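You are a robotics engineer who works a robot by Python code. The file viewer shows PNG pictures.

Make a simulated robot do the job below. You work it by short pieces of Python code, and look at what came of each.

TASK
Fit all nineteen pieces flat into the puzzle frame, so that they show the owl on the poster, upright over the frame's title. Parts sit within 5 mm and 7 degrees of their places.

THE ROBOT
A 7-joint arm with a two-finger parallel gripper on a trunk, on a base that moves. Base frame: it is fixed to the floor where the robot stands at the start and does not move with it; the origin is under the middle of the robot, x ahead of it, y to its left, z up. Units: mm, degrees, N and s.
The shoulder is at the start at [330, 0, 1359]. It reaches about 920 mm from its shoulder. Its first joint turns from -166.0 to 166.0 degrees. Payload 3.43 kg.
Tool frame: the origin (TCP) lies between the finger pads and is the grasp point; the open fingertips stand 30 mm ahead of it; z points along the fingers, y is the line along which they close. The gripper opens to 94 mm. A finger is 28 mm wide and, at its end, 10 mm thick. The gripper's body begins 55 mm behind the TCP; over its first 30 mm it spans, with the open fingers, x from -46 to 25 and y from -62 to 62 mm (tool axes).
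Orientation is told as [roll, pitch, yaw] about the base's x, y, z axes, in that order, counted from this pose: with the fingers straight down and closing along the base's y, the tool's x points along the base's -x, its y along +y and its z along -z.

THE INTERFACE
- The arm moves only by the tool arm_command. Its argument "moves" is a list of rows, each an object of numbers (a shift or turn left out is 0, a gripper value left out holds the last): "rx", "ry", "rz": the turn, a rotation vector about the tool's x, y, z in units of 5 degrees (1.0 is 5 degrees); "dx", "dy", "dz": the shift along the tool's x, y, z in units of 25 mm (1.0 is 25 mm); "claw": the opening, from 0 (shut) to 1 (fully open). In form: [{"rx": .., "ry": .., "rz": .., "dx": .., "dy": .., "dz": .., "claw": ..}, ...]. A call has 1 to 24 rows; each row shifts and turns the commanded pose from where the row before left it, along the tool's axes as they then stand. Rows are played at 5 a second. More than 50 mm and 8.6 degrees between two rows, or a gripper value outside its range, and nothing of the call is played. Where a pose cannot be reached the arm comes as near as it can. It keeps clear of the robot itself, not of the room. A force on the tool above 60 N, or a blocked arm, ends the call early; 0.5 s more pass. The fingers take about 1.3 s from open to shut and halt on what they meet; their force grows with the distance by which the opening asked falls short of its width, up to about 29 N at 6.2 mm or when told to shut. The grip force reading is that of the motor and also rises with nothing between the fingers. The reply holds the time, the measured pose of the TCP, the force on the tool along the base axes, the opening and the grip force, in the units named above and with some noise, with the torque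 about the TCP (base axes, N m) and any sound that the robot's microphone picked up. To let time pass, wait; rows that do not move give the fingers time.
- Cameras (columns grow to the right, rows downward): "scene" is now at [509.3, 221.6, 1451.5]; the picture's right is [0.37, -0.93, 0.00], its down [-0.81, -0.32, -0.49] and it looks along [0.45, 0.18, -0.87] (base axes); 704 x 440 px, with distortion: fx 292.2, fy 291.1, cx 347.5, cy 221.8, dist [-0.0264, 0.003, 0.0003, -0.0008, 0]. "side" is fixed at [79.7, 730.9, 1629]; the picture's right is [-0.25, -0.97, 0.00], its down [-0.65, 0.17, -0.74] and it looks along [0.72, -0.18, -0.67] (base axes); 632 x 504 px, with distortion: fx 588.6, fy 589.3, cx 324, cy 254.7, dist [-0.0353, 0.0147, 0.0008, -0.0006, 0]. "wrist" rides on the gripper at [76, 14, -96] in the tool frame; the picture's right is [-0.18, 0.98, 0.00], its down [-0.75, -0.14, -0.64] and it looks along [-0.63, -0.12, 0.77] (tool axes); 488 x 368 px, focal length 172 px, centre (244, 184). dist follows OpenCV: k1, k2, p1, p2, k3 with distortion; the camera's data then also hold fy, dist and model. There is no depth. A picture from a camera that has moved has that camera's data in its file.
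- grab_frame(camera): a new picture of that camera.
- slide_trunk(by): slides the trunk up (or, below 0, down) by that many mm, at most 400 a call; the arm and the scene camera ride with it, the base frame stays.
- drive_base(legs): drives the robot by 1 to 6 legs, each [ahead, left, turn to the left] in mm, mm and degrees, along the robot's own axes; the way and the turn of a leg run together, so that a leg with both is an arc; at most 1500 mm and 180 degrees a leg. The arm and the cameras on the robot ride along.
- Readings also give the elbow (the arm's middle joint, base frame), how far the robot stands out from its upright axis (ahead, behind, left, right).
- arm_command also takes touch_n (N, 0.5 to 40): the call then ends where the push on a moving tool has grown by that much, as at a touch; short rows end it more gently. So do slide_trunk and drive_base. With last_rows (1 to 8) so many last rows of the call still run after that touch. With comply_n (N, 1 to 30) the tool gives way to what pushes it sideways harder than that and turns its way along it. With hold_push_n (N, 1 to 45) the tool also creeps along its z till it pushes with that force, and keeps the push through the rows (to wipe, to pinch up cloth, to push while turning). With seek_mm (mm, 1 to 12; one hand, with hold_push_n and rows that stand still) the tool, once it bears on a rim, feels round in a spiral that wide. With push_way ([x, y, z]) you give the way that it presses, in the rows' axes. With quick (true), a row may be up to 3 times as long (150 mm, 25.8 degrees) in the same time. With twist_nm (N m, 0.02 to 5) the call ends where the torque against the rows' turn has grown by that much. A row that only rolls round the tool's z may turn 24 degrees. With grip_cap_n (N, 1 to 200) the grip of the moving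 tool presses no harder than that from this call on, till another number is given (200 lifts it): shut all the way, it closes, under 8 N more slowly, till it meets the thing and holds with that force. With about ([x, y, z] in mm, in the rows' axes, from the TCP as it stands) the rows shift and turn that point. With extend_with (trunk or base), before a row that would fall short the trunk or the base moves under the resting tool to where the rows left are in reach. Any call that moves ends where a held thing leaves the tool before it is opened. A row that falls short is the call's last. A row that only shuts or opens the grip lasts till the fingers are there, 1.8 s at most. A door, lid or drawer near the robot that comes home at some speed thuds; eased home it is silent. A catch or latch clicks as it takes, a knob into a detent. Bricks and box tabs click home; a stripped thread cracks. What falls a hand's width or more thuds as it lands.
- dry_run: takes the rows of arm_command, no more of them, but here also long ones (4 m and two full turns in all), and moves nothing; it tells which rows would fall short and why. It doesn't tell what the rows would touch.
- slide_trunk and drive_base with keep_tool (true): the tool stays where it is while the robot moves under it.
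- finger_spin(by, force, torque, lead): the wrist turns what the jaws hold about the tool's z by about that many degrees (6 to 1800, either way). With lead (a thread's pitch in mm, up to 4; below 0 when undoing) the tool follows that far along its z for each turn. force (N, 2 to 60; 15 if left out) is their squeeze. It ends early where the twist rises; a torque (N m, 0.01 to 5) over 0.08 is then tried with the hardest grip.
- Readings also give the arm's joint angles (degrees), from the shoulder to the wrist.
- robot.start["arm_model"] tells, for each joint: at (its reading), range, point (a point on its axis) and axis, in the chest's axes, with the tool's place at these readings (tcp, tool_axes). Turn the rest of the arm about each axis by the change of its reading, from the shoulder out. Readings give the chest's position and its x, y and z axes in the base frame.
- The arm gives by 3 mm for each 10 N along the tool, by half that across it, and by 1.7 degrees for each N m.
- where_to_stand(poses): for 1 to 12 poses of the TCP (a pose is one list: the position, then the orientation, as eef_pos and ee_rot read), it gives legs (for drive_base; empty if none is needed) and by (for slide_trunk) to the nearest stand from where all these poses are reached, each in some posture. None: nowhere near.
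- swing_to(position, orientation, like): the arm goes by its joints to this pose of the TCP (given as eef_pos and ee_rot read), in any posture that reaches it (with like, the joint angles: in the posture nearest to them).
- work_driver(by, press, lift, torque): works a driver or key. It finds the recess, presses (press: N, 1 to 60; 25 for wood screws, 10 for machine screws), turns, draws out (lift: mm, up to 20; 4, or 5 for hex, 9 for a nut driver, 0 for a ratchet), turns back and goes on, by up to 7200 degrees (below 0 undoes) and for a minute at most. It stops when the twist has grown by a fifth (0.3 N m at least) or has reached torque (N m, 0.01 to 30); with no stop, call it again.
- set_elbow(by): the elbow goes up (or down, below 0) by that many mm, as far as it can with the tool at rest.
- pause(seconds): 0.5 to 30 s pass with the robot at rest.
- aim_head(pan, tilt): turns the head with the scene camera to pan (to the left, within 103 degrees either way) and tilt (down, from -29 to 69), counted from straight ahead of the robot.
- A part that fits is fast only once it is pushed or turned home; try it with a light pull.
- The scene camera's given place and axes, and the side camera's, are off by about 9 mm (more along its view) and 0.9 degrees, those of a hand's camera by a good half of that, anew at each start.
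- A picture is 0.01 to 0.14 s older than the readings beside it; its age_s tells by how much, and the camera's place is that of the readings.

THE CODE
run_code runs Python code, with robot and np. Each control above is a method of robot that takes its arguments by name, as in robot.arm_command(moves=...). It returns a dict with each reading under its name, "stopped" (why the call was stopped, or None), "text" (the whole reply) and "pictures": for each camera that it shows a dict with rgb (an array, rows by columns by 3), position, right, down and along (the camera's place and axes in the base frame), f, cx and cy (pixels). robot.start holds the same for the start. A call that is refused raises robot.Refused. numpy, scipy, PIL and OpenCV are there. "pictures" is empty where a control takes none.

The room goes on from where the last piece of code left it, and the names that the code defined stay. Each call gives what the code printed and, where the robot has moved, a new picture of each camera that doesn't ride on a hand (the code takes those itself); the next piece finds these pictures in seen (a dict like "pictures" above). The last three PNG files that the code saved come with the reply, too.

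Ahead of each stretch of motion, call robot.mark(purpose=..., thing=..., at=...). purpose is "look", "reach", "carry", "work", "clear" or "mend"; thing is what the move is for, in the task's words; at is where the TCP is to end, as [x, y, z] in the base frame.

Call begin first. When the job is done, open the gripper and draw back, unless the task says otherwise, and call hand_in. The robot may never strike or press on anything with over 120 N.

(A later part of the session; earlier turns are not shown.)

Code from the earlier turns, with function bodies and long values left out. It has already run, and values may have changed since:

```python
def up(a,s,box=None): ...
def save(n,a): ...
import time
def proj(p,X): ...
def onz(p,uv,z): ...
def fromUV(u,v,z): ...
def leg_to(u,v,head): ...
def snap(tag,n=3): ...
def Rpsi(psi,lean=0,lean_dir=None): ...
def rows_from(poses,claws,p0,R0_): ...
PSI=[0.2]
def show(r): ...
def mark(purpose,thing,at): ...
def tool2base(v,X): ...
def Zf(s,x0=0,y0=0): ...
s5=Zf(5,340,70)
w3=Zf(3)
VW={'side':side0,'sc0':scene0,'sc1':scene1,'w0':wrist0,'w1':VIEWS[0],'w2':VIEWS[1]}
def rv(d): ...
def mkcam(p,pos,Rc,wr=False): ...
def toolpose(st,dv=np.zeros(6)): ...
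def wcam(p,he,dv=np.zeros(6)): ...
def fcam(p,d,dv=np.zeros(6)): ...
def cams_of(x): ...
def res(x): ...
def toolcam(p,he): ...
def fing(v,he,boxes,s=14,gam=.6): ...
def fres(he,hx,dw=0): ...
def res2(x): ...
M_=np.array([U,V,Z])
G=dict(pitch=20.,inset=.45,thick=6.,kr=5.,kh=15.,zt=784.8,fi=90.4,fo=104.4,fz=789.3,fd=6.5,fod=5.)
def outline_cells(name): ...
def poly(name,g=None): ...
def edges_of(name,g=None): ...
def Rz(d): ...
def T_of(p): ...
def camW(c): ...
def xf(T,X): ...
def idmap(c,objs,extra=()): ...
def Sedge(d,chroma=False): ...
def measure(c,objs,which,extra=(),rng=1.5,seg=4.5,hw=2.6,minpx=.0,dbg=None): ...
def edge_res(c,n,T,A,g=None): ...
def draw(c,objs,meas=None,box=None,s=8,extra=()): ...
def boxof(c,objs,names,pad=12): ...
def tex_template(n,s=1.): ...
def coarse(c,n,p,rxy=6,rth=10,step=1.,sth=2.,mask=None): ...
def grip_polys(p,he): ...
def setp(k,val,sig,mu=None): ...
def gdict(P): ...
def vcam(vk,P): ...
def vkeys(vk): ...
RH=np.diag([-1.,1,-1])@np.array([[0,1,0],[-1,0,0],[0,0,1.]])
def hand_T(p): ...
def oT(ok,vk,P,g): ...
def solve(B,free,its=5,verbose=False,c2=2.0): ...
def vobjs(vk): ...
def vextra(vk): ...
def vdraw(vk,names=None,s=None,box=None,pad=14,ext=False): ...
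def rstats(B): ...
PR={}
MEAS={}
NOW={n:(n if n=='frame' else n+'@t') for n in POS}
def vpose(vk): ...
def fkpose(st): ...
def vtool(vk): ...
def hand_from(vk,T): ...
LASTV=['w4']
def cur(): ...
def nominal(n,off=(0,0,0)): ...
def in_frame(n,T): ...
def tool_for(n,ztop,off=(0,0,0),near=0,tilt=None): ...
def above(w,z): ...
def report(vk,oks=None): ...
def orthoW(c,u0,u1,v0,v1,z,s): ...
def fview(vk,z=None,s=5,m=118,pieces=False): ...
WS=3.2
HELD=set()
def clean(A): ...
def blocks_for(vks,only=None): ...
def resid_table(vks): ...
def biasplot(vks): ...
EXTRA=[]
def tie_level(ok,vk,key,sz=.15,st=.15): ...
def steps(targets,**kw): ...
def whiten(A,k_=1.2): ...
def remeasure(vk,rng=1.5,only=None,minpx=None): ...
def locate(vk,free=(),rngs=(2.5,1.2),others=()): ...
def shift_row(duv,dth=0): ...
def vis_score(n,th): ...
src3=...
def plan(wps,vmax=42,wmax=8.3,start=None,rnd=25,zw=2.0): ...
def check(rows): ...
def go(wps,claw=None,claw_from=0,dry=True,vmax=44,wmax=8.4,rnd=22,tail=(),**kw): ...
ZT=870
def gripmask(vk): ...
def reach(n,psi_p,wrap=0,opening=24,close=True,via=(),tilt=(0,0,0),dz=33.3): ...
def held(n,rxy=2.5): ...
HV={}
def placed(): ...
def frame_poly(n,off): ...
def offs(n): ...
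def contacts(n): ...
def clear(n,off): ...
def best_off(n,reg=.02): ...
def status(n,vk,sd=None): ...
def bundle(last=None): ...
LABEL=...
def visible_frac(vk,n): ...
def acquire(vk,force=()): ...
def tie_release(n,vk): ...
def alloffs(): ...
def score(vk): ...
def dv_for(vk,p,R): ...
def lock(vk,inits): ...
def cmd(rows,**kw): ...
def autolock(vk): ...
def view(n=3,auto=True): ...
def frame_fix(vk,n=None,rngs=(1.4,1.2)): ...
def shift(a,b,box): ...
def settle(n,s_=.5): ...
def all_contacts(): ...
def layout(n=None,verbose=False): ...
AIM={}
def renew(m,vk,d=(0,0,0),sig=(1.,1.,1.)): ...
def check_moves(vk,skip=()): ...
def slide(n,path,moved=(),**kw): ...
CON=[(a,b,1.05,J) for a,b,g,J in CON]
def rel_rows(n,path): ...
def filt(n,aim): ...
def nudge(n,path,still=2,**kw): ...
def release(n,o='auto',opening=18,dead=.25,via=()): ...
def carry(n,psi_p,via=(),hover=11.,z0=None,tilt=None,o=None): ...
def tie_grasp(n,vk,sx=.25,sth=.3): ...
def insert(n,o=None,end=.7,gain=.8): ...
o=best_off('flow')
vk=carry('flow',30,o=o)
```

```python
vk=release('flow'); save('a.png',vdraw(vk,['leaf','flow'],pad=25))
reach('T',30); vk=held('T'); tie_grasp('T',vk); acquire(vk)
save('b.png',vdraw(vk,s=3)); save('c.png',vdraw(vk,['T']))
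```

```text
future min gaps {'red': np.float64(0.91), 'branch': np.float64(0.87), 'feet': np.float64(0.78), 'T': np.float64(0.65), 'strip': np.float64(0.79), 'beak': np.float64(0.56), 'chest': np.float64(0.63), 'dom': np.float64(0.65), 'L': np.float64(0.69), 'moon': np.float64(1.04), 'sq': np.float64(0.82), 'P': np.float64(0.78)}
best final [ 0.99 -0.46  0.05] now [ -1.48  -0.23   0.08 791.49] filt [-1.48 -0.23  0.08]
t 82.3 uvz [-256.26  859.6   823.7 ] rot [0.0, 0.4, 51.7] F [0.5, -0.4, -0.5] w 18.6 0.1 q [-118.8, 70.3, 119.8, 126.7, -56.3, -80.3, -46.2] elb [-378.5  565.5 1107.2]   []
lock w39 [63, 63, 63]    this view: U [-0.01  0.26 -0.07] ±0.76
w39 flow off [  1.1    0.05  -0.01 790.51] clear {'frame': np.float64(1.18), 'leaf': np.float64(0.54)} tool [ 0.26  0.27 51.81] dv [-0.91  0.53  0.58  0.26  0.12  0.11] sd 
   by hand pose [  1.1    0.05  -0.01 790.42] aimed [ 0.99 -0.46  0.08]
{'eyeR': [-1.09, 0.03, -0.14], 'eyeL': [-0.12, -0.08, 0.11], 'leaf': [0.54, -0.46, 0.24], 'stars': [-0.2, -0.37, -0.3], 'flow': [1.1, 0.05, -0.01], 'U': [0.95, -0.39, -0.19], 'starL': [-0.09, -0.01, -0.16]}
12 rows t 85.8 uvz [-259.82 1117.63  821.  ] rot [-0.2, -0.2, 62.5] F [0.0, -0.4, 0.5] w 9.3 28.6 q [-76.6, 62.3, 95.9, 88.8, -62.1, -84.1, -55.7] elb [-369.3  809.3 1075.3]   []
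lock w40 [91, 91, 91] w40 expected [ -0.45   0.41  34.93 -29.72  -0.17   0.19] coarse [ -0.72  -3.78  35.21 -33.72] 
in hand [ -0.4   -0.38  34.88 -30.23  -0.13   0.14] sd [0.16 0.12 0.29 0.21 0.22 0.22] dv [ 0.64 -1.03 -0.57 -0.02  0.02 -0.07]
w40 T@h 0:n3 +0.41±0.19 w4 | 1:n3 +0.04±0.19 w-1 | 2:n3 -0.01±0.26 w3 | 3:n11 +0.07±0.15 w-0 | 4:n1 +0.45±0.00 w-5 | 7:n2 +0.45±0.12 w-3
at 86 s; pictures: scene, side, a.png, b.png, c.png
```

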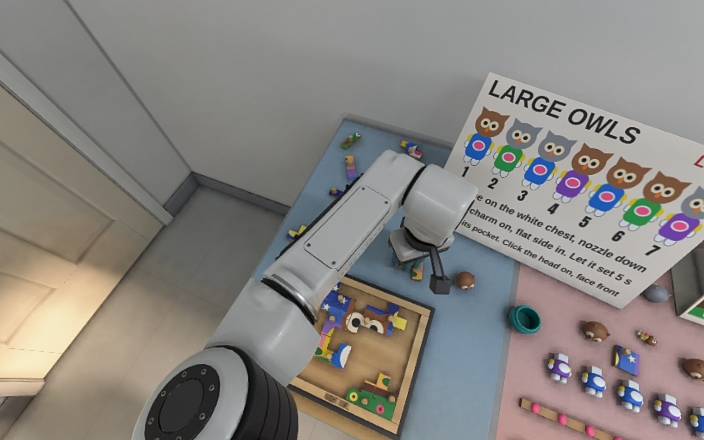

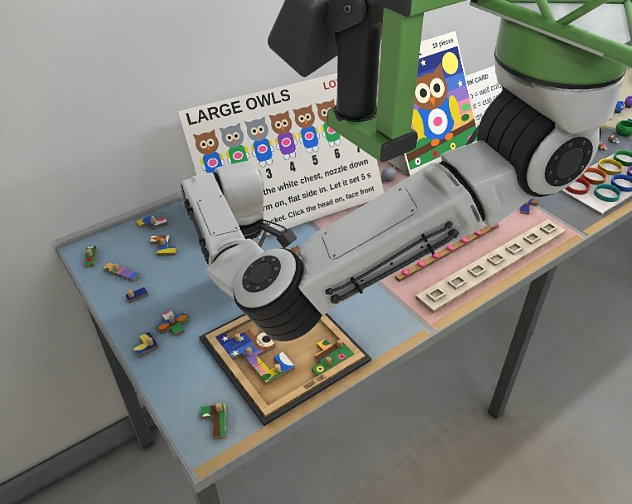

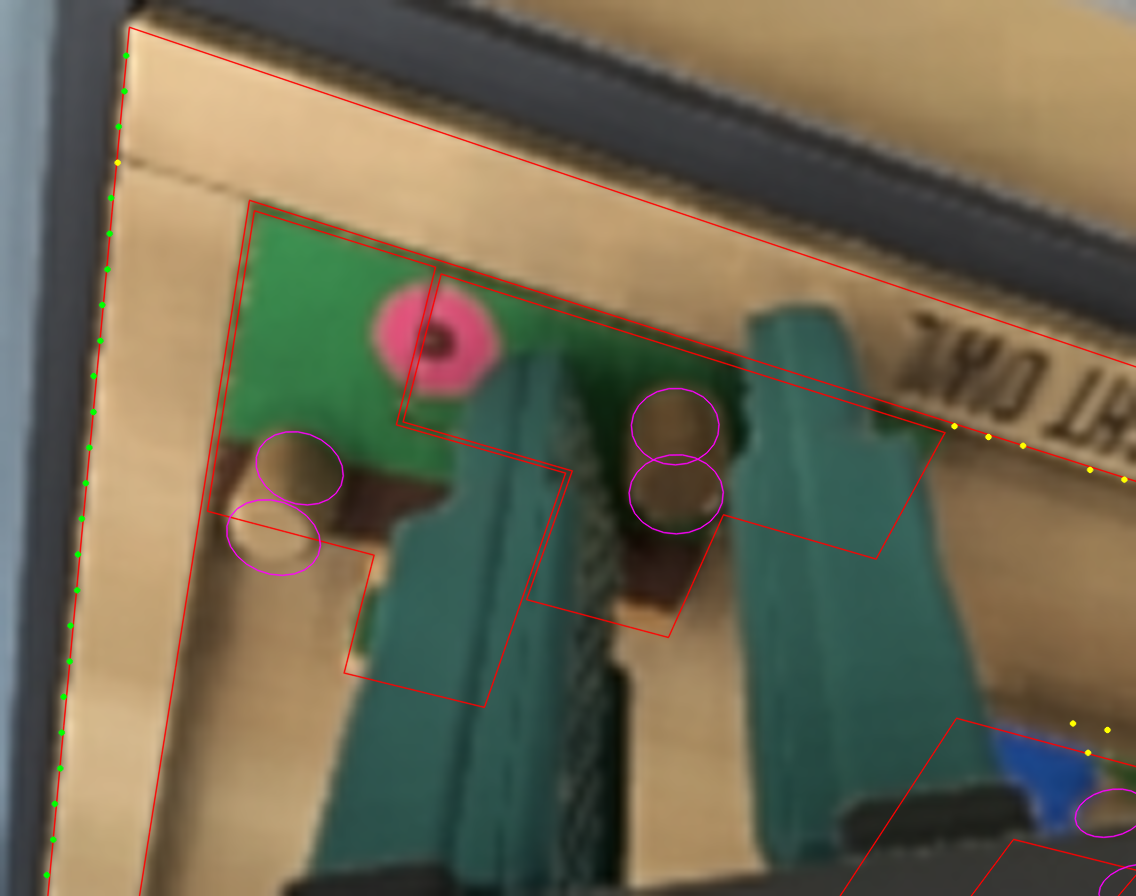

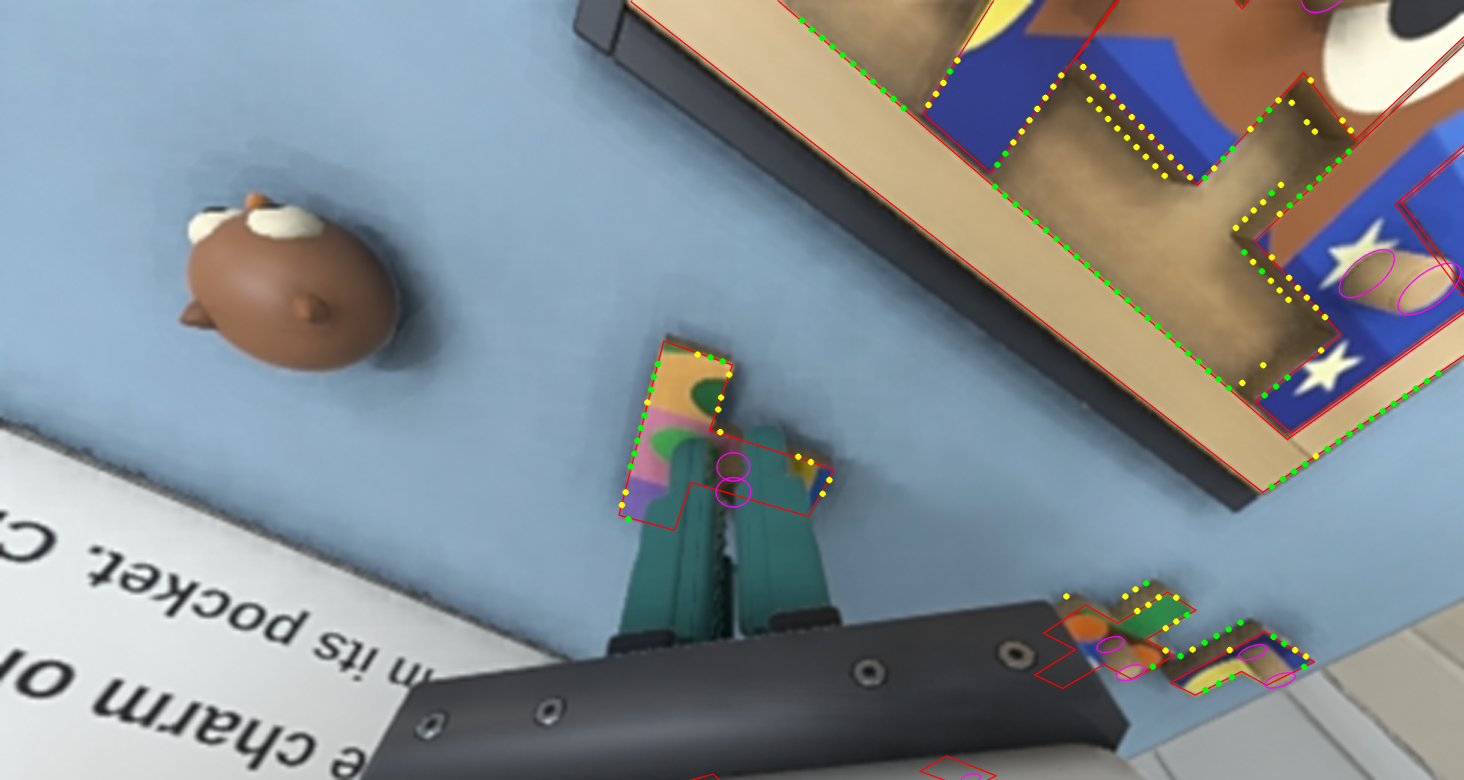

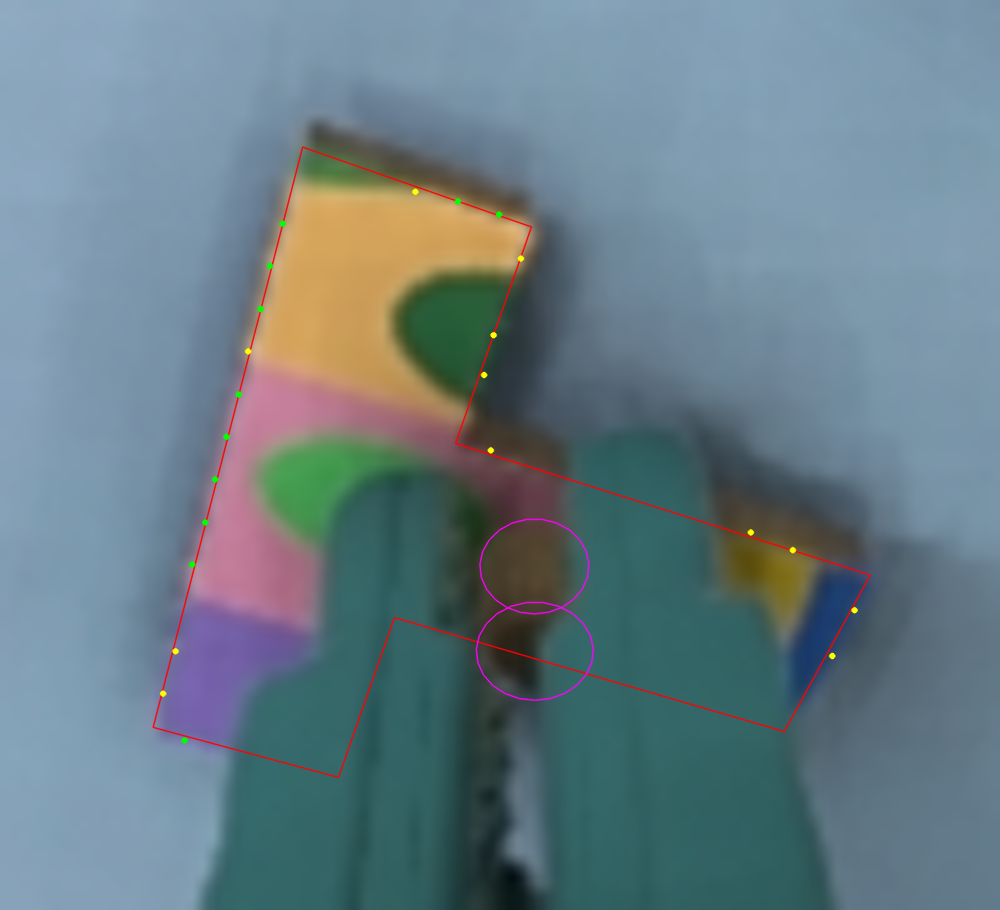

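```python
GAP=.92
CON=[(a,b,GAP,J) for a,b,g,J in CON]
s3=src3[src3.index('def contacts('):src3.index('def clear(')].replace("gap=G['inset']+.55","gap=GAP").replace("2*G['inset']","GAP"); exec(s3)
def remeasure(vk,rng=1.5,only=None,minpx=None):
    inst={ok.split('@')[0]:ok for ok in VW[vk]['inst']}; c=vcam(vk,PR); ob=vobjs(vk)
    HELD.clear(); HELD.update(n for n,ok in inst.items() if '@h' in ok)
    which=[n for n in inst if (only is None or inst[n] in only) and inst[n] not in VW[vk].get('skip',())]
    m=measure(c,ob,which,vextra(vk),rng=rng,minpx=(.35 if vk[0]=='w' else .25) if minpx is None else minpx)
    d=MEAS.setdefault(vk,{})
    for n in which:
        d.pop(inst[n],None)
        if n not in m: continue
        A=m[n]
        if n=='frame' and vk[0]=='w': A=A[(A[:,10]<.15)|(A[:,10]>2.6)|(A[:,0]>=4)]
        if len(A)>=3: d[inst[n]]=clean(A)
for k in('w33','w37','w38','w39','w40'): remeasure(k,1.3,only=['frame']); report(k,['frame'])
check_moves('w40')
t=time.time(); sd=bundle(); print(time.time()-t); alloffs(); print(PR['T@h'])
vk=carry('T',30,o=(-1.3,22,0)); save('b.png',vdraw(vk,s=3))
r=insert('T'); save('c.png',vdraw(LASTV[0],['T','leaf'],pad=25))
```

```text
w33 frame 0:n23 -0.02±0.06 w5 | 2:n38 +0.11±0.08 w-2 | 3:n20 +0.06±0.17 w10 | 4:n32 +0.18±0.19 w1 | 5:n8 +0.16±0.06 w-2 | 6:n29 +0.12±0.07 w-4
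w37 frame 2:n16 +0.07±0.14 w-3 | 3:n6 +0.07±0.08 w5 | 4:n29 +0.49±0.07 w2 | 5:n26 +0.13±0.13 w-1 | 7:n8 +0.16±0.02 w-4
w38 frame 2:n15 +0.09±0.14 w-3 | 3:n4 +0.50±0.19 w5 | 4:n39 +0.45±0.09 w2 | 5:n26 +0.09±0.15 w-1 | 7:n8 +0.25±0.06 w-4
w39 frame 2:n18 +0.03±0.14 w-3 | 3:n5 +0.19±0.13 w5 | 4:n34 +0.67±0.14 w2 | 5:n25 +0.09±0.16 w-1 | 7:n9 +0.14±0.04 w-4
w40 frame 0:n35 +0.27±0.08 w-2 | 6:n58 +0.31±0.10 w0 | 7:n16 +0.12±0.05 w-5
   this view: eyeR [0.14 0.   0.38] ±0.70; eyeL [-0.02  0.03  0.24] ±0.12; stars [0.16 0.03 0.22] ±0.24
g [ 20.     0.56   7.72 786.07  90.67 103.77 791.06   7.     5.   791.14] he [ 3.96  0.42 -7.57  0.04 -0.11  0.4 ] frame [-297.59  938.81   -0.05]
14.272624492645264
{'eyeR': [-1.24, 0.04, -0.07], 'eyeL': [-0.22, -0.07, 0.22], 'leaf': [0.48, -0.42, 0.32], 'stars': [-0.23, -0.4, -0.27], 'flow': [1.01, 0.33, 0.03], 'U': [0.94, -0.41, -0.2], 'starL': [-0.08, -0.07, -0.14]}
[  0.29  -0.28  34.02 -30.13  -0.14   0.14]
aim [-1.3 22.   0. ] {'frame': np.float64(2.22), 'leaf': np.float64(-0.8)}
10 rows t 88.0 uvz [-239.42  941.77  837.  ] rot [0.2, 0.1, 51.9] F [-0.1, -0.5, -0.2] w 9.3 28.7 q [-103.4, 66.4, 111.8, 120.6, -58.6, -85.0, -53.4] elb [-397.3  654.2 1089.6]   []
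lock w41 [202, 202, 202]    this view: eyeL [-0.11 -0.27  0.47] ±0.62; leaf [-0.14 -0.17 -0.49] ±0.32; flow [-0.12 -0.09 -0.06] ±0.27; U [0.12 0.13 0.11] ±0.20; starL [ 0.07 -0.22  0.14] ±0.64
w41 T off [ -0.66  22.78   0.34 802.92] clear {'frame': np.float64(1.41), 'leaf': np.float64(-0.04)} tool [ 0.07  0.04 51.96] dv [ 0.26 -0.83 -0.1  -0.04 -0.14  0.06] sd 
   hand [  0.27  -0.22  33.98 -30.07  -0.11   0.16]
aim [-1.3 22.   0. ] {'frame': np.float64(2.22), 'leaf': np.float64(-0.81)}
t 90.2 uvz [-239.33  941.74  826.4 ] rot [0.1, 0.0, 51.5] F [-0.6, -0.2, -0.7] w 9.3 28.9 q [-103.6, 65.8, 113.0, 119.5, -57.6, -83.9, -52.3] elb [-396.6  656.3 1083.8]   []
lock w42 [200, 200, 200]    this view: eyeL [ 0.1   0.06 -0.52] ±0.61; leaf [-0.15 -0.13 -0.33] ±0.30; flow [-0.04 -0.02 -0.09] ±0.24; U [ 0.02  0.17 -0.08] ±0.18; starL [ 0.08 -0.3   0.19] ±0.62
w42 T off [ -1.26  22.15  -0.07 791.56] clear {'frame': np.float64(2.15), 'leaf': np.float64(-0.78)} tool [ 0.03  0.04 51.48] dv [-0.55 -0.39 -0.91 -0.08 -0.03 -0.02] sd 
   hand [  0.29  -0.21  33.93 -30.    -0.09   0.16]
   cmd [ -0.51  -0.63  -0.34 -11.08] err [-0.09 -0.01 -0.07 -0.28] dq [-0.2 -0.6  1.2 -1.1  1.   1.1  1.1]
at 90 s; pictures: scene, side, b.png, c.png
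```

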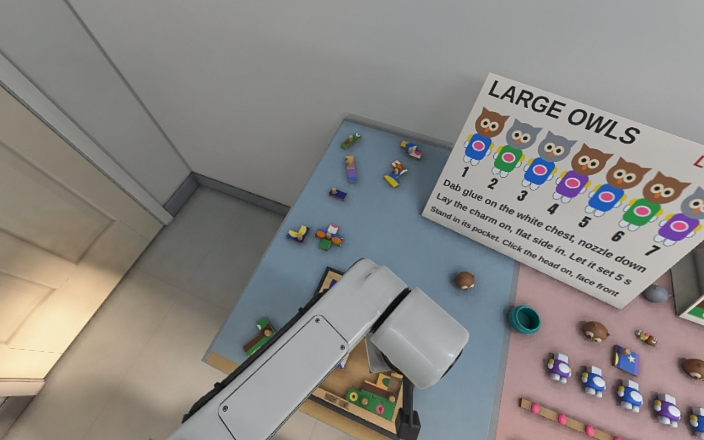

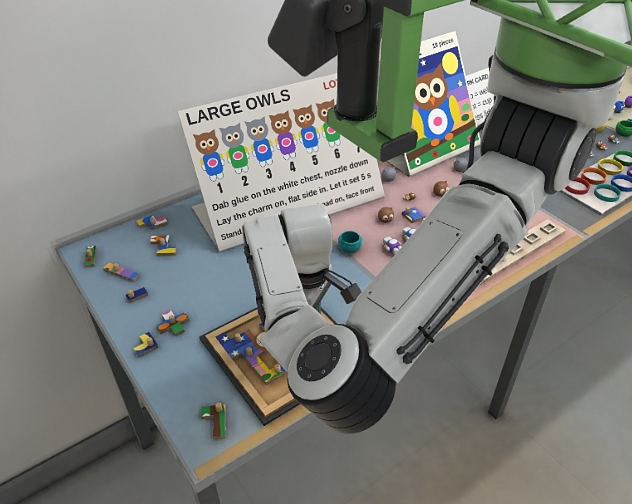

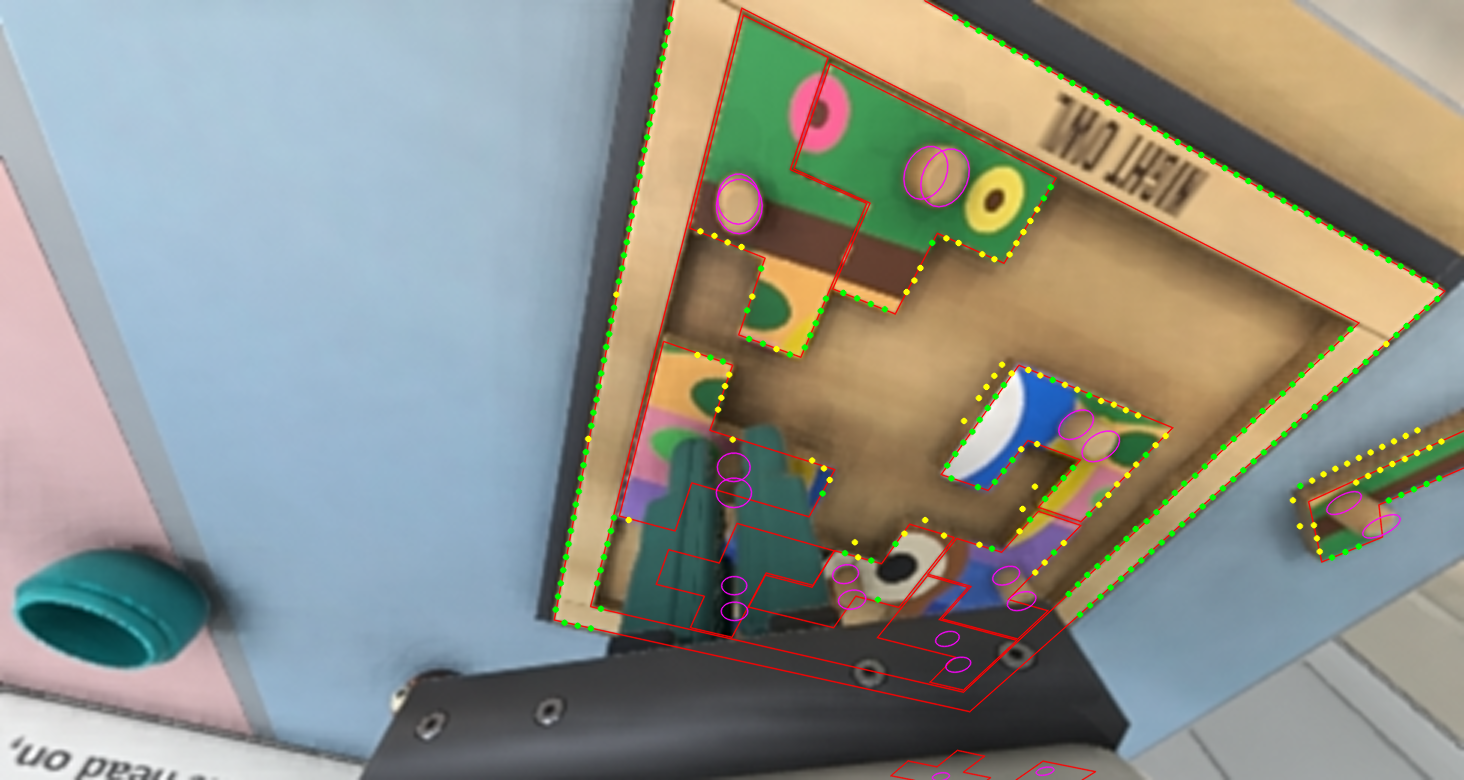

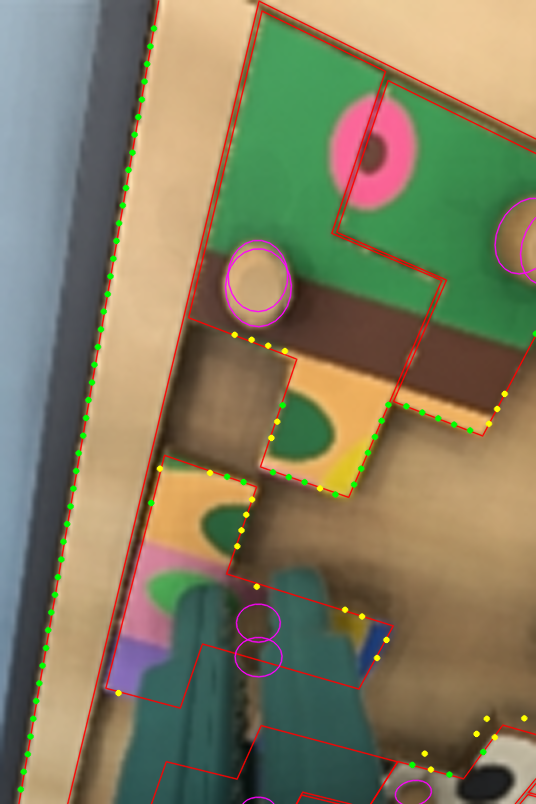

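```python
_rem=remeasure
def remeasure(vk,rng=1.5,only=None,minpx=None):
    old=MEAS.get(vk,{}).get('frame'); _rem(vk,rng,only,minpx); A=MEAS[vk].get('frame')
    if A is not None and A is not old and vk[0]=='w':
        k=(A[:,0]>=4)&(A[:,10]>.6)&(A[:,10]<=WS); A[k,3:5]-=A[k,5:7]*(.16*np.minimum(A[k,10:11],2.2)); A[k,7]*=2.5
for k in('w33','w37','w38','w39','w40','w41','w42'): remeasure(k,1.3,only=['frame'])
z=791.5
r=nudge('T',[(np.array([.55,y,0]),z) for y in(21.6,20.5,18,13,8,3.5,1,-.2)],touch_n=7); alloffs(); print(layout('T',True)['T'])
save('c.png',vdraw(LASTV[0],['T','leaf'],pad=25))
```

```text
t 92.4 uvz [-239.04  917.74  825.8 ] rot [0.1, 0.0, 51.5] F [-0.4, 0.5, 0.5] w 9.3 29.3 q [-107.3, 66.7, 115.4, 122.4, -56.7, -83.2, -52.2] elb [-392.6  632.2 1089. ]   []
lock w43 [204, 204, 204]    this view: eyeL [-0.05 -0.14  0.01] ±0.71; leaf [0.05 0.   0.24] ±0.70; flow [-0.09 -0.08 -0.29] ±0.29; U [0.04 0.24 0.04] ±0.21; starL [ 0.16 -0.05  0.05] ±0.66
w43 T off [ -0.27  -0.6   -0.04 790.9 ] clear {'frame': np.float64(1.17), 'leaf': np.float64(0.23)} tool [ 0.04  0.02 51.49] dv [ 0.86 -0.59 -1.01 -0.06 -0.03 -0.01] sd 
   hand [  0.28  -0.2   33.89 -29.98  -0.06   0.15]
   cmd [  1.81 -22.35   0.07  -0.06] err [-0.82 -0.4  -0.04 -0.6 ] dq [-3.7  0.9  2.4  2.9  0.9  0.7  0.1]
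{'eyeR': [-1.24, 0.04, -0.07], 'eyeL': [-0.22, -0.07, 0.21], 'leaf': [0.44, -0.49, 0.2], 'stars': [-0.23, -0.4, -0.27], 'flow': [0.87, 0.21, -0.06], 'U': [0.94, -0.4, -0.19], 'starL': [-0.08, -0.08, -0.14]}
future min gaps {'red': np.float64(0.75), 'branch': np.float64(0.74), 'feet': np.float64(0.53), 'strip': np.float64(0.67), 'beak': np.float64(0.47), 'chest': np.float64(0.55), 'dom': np.float64(0.49), 'L': np.float64(0.52), 'moon': np.float64(0.9), 'sq': np.float64(0.64), 'P': np.float64(0.64)}
[ 0.52 -0.29 -0.26]
at 92 s; pictures: scene, side, c.png
```

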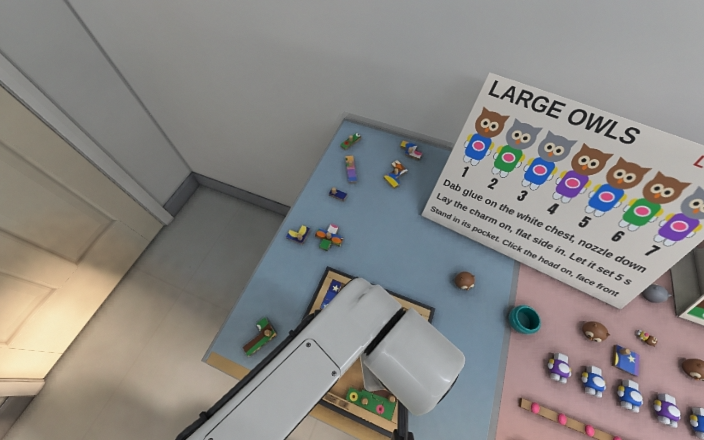

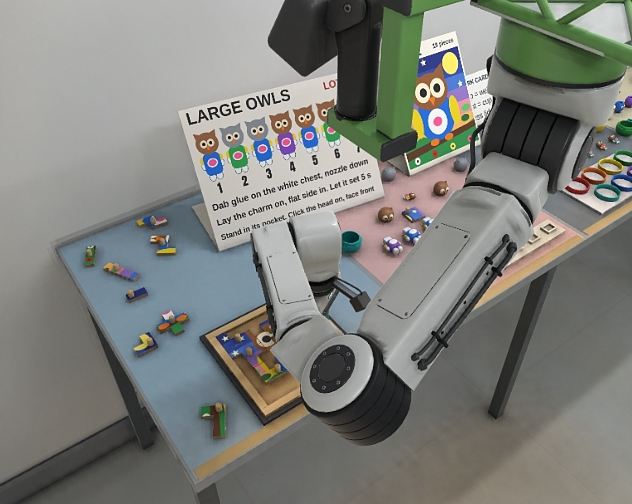

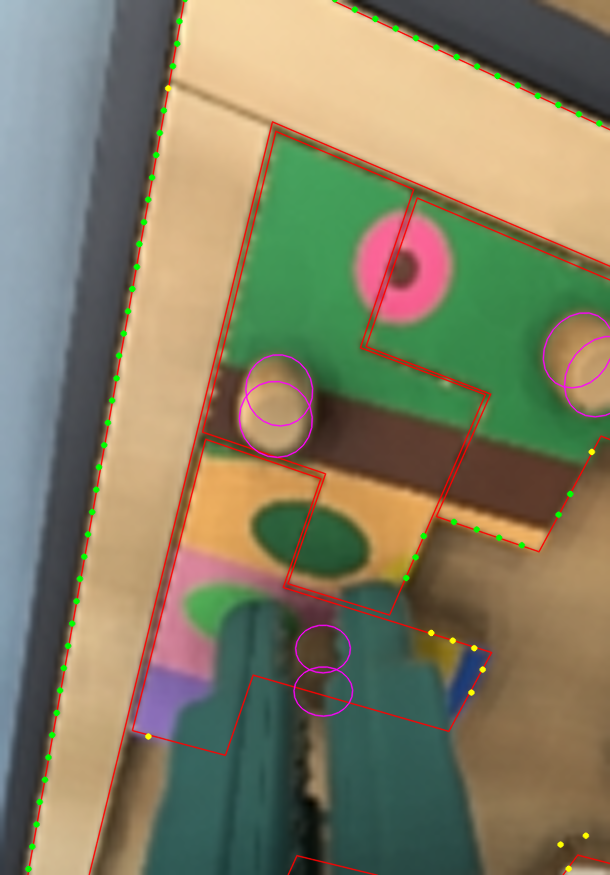

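```python
save('a.png',up(VW['w43']['rgb'],9,(200,20,350,150)))
save('b.png',up(VW['w30']['rgb'],9,(190,10,330,150)))
save('c.png',up(VW['w40']['rgb'],8,(300,0,488,150)))
```

```text
at 92 s; pictures: a.png, b.png, c.png
```

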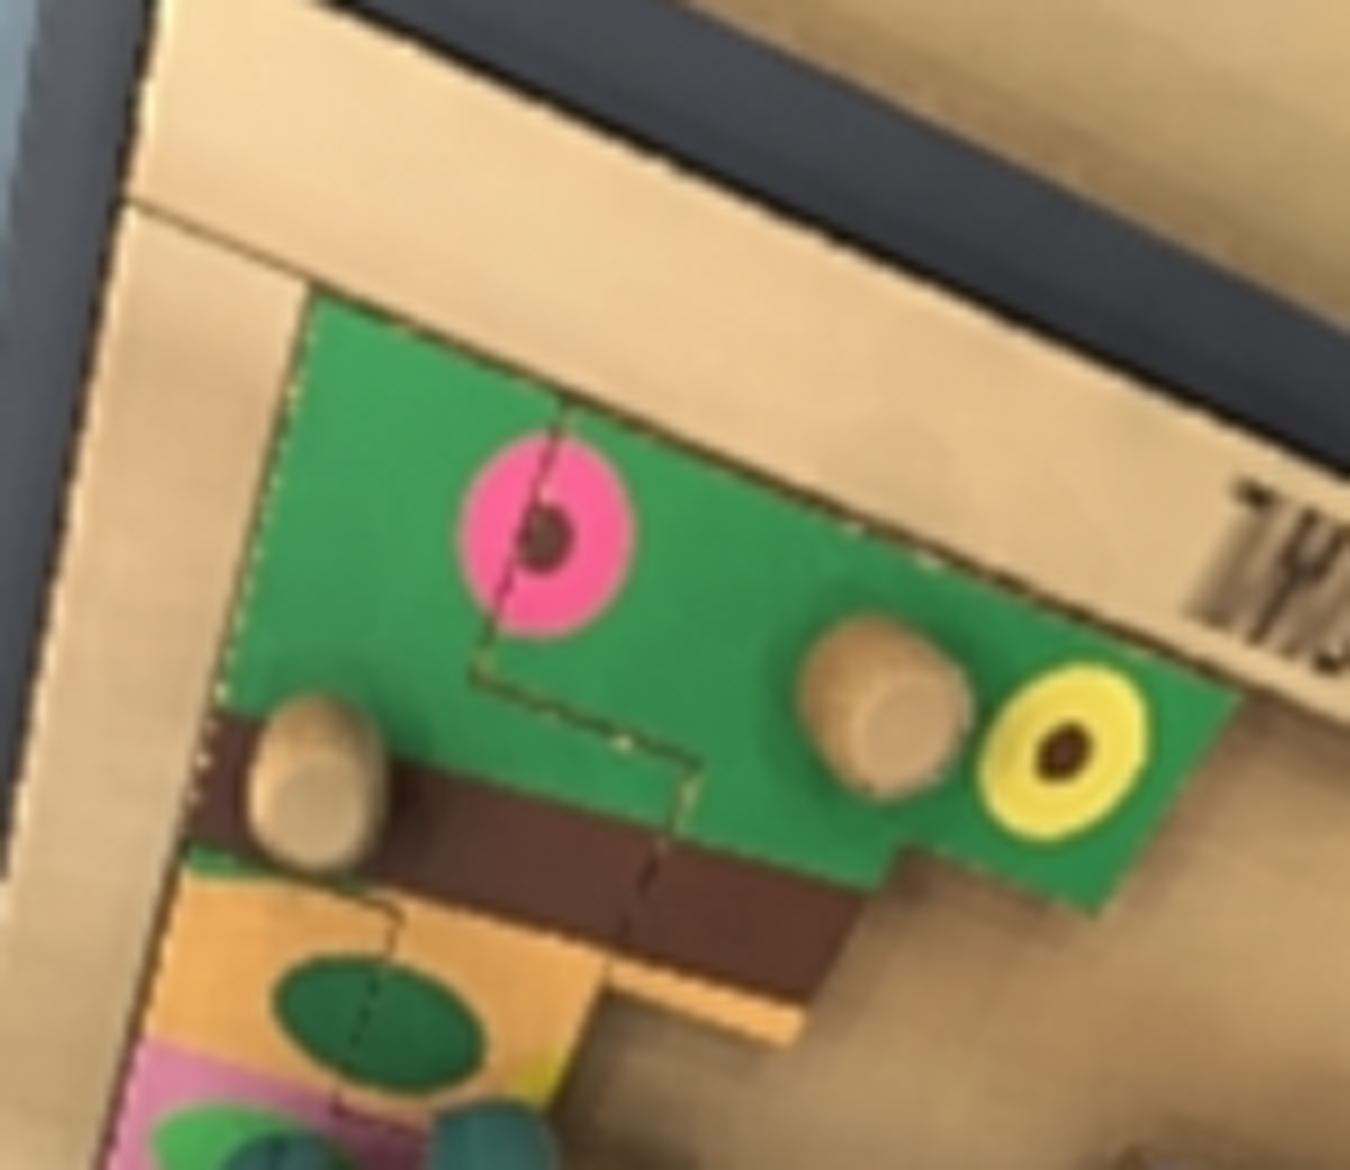

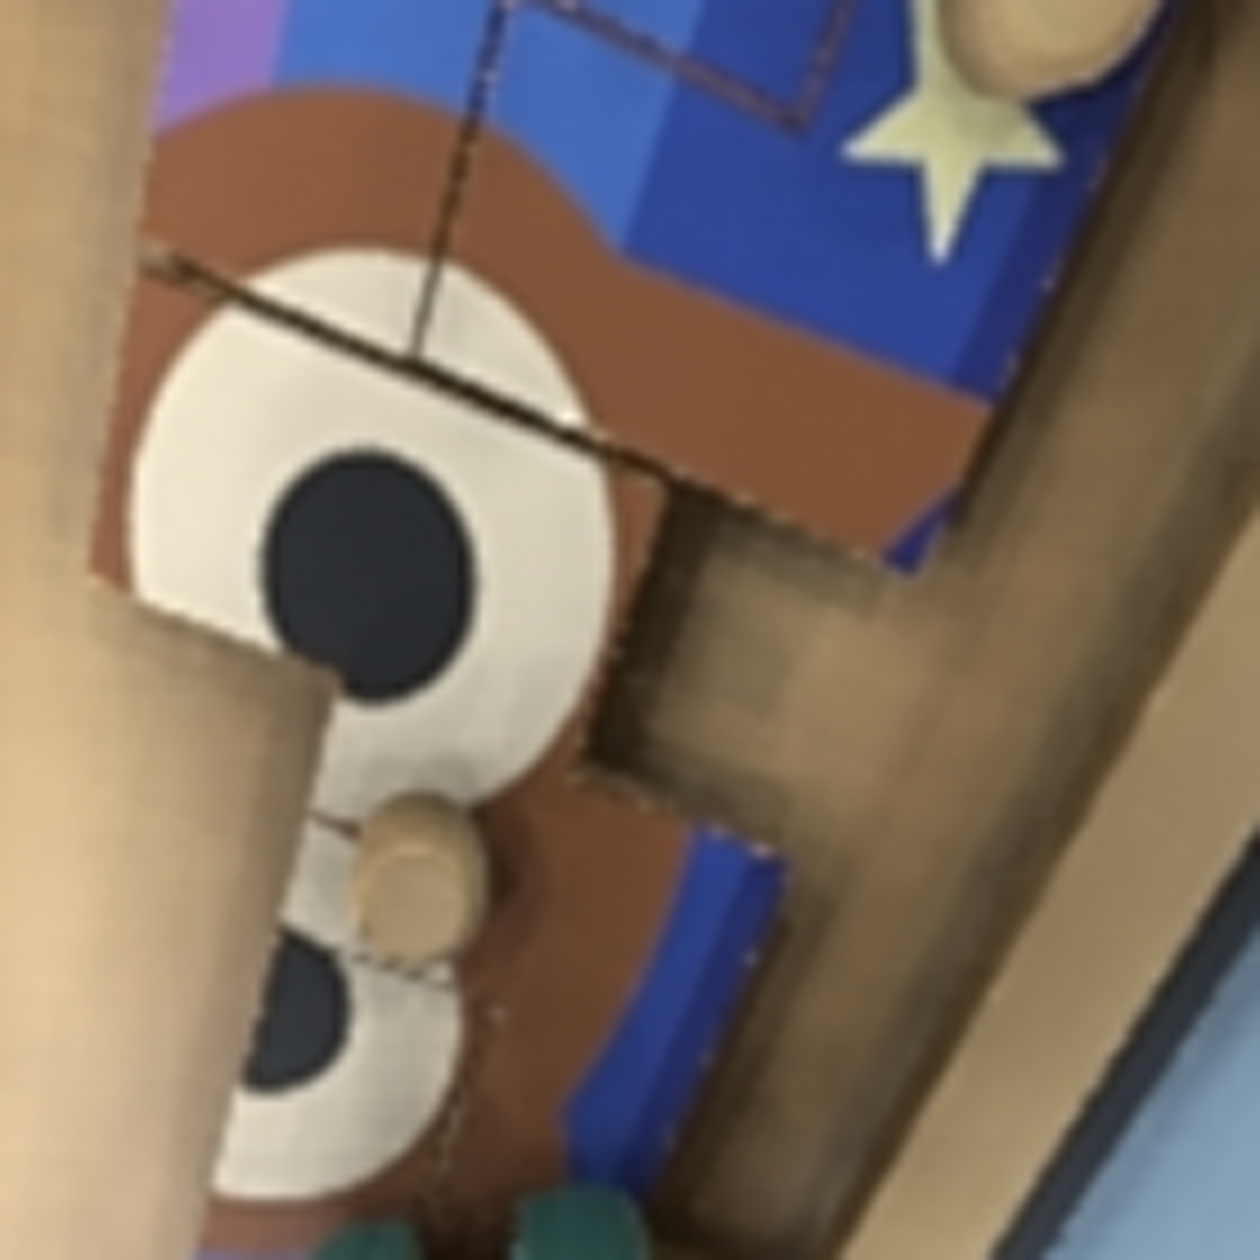

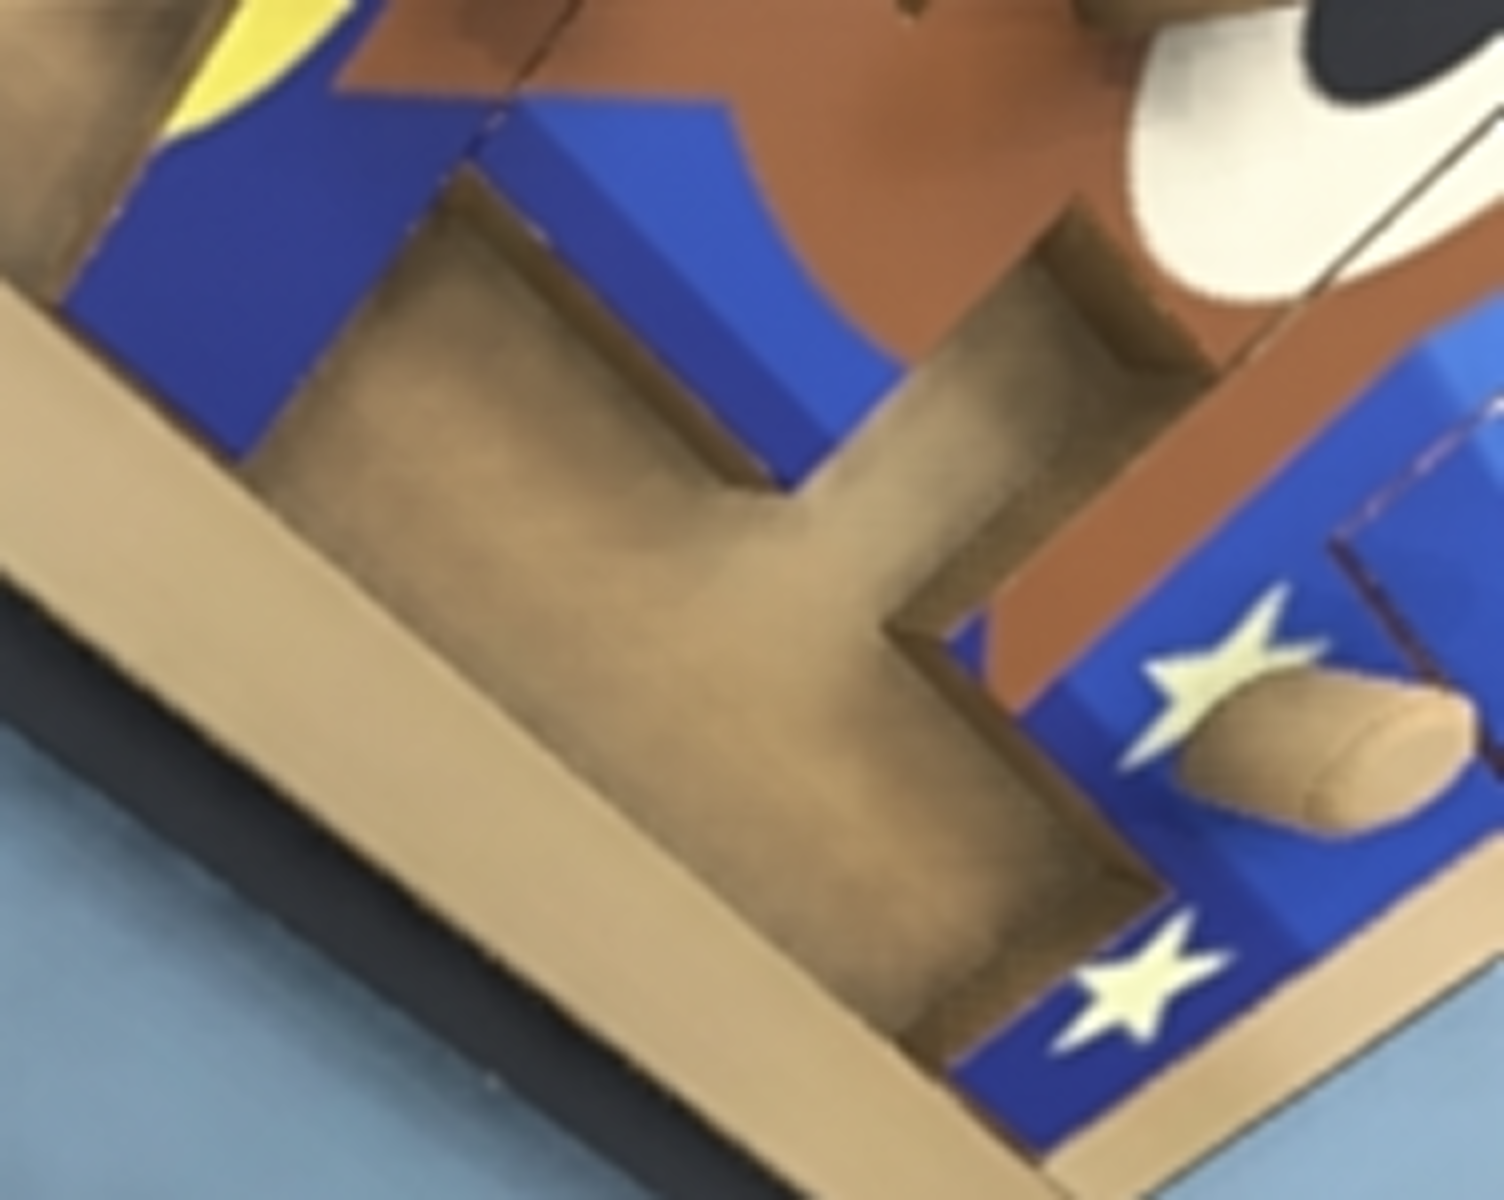

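```python
vk=release('T')
cs,cw1,cw0=vcam('side',PR),vcam('w1',PR),vcam('w0',PR)
print('bottle base',onz(cs,[s5(748,578)],G['zt']-5),onz(cw1,[w3(178,373)],G['zt']-5))
b=onz(cs,[s5(748,578)],G['zt']-5)[0]
for z in(880,890,900,910): print(z,(proj(cs,[b[0],b[1],z])-[340,70])*5)
e,p=coarse(cs,'L',np.r_[PR['L@t'][:2],G['zt'],PR['L@t'][2]],rxy=4,rth=4,step=.5,sth=1); print(e,p,PR['L@t'])
e,p2=coarse(cw0,'L',p,rxy=6,rth=4,step=1,sth=2); print(e,p2)
for n in('sq',): print(coarse(cs,n,np.r_[PR[n+'@t'][:2],G['zt'],PR[n+'@t'][2]],rxy=4,rth=4,step=.5,sth=1),PR[n+'@t'])
setp('L@t',p[[0,1,3]],np.array([3,3,4.]))
def approach(n,psi_p,wrap=0,opening=30,via=(),z=852,tilt=(0,0,0),zt=ZT):
    u,v,th=PR[n+'@t']; psi=psi_p+th+wrap; tilt=np.array(tilt,float); R=rv(tilt)@Rpsi(psi); tgt=fromUV(u,v,G['zt']+3.3)-R[:,2]*30
    mark('reach','puzzle piece: '+LABEL[n],tgt); p0,_=cur()
    go([(np.r_[p0[:2],zt],PSI[0])]+list(via)+[(tgt-R[:,2]*(zt-tgt[2]),psi,tilt),(tgt-R[:,2]*(z-tgt[2]),psi,tilt)],claw=opening/94,claw_from=2)
    vk=view(5,False); VW[vk]['skip']=[o for o in NOW.values() if o!=n+'@t']; return vk
vk=approach('L',0,zt=878)
save('b.png',vdraw(vk,s=3))
```

```text
future min gaps {'red': np.float64(0.75), 'branch': np.float64(0.74), 'feet': np.float64(0.53), 'strip': np.float64(0.67), 'beak': np.float64(0.47), 'chest': np.float64(0.55), 'dom': np.float64(0.49), 'L': np.float64(0.52), 'moon': np.float64(0.9), 'sq': np.float64(0.64), 'P': np.float64(0.64)}
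best final [ 0.52 -0.29 -0.26] now [ -0.27  -0.6   -0.04 790.9 ] filt [ 0.14 -0.4  -0.02]
t 93.5 uvz [-237.02  917.16  824.4 ] rot [0.0, 0.1, 51.5] F [0.5, -0.5, -0.2] w 18.2 0.1 q [-107.3, 66.6, 115.4, 122.6, -56.6, -83.3, -52.4] elb [-389.7  630.3 1090.5]   []
lock w44 [202, 202, 202]    this view: eyeR [0.   0.19 0.05] ±0.78; eyeL! [ 0.02  2.07 -0.86] ±0.75; flow [-0.05 -0.07 -0.2 ] ±0.32; U [-0.    0.25 -0.12] ±0.21; starL [ 0.1  -0.19  0.11] ±0.66
w44 T off [  0.8   -0.99  -0.01 791.14] clear {'frame': np.float64(0.11), 'leaf': np.float64(0.39)} tool [ 0.06  0.04 51.52] dv [0.7  0.36 0.71 0.08 0.01 0.02] sd 
   by hand pose [  0.81  -1.    -0.01 791.22] aimed [ 0.52 -0.29 -0.26]
{'eyeR': [-1.24, 0.05, -0.06], 'T': [0.8, -0.99, -0.01], 'eyeL': [-0.2, 1.99, -0.8], 'leaf': [0.44, -0.49, 0.2], 'stars': [-0.23, -0.4, -0.27], 'flow': [0.86, 0.19, -0.09], 'U': [0.95, -0.4, -0.19], 'starL': [-0.08, -0.08, -0.14]}
bottle base [[ 391.36 1066.1   781.07]] [[ 390.34 1066.05  781.07]]
880 [785.3  403.38]
890 [789.47 385.03]
900 [793.68 366.51]
910 [797.92 347.81]
38.79909618768943 [397.   962.   786.07  40.  ] [399. 962.  40.]
41.09908008153622 [397.   960.   786.07  40.  ]
(np.float64(30.567043180108264), array([ 149.44, 1099.97,  786.07,   84.9 ])) [ 148.44 1099.97   84.9 ]
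19 rows t 97.7 uvz [397.45 960.11 853.7 ] rot [0.2, -0.1, 61.5] F [-0.2, 0.9, 0.5] w 30.5 0.2 q [17.7, 59.4, 79.7, 76.2, -58.0, -91.8, -130.3] elb [  71.4  996.8 1068.6]   []
at 98 s; pictures: scene, side, b.png
```

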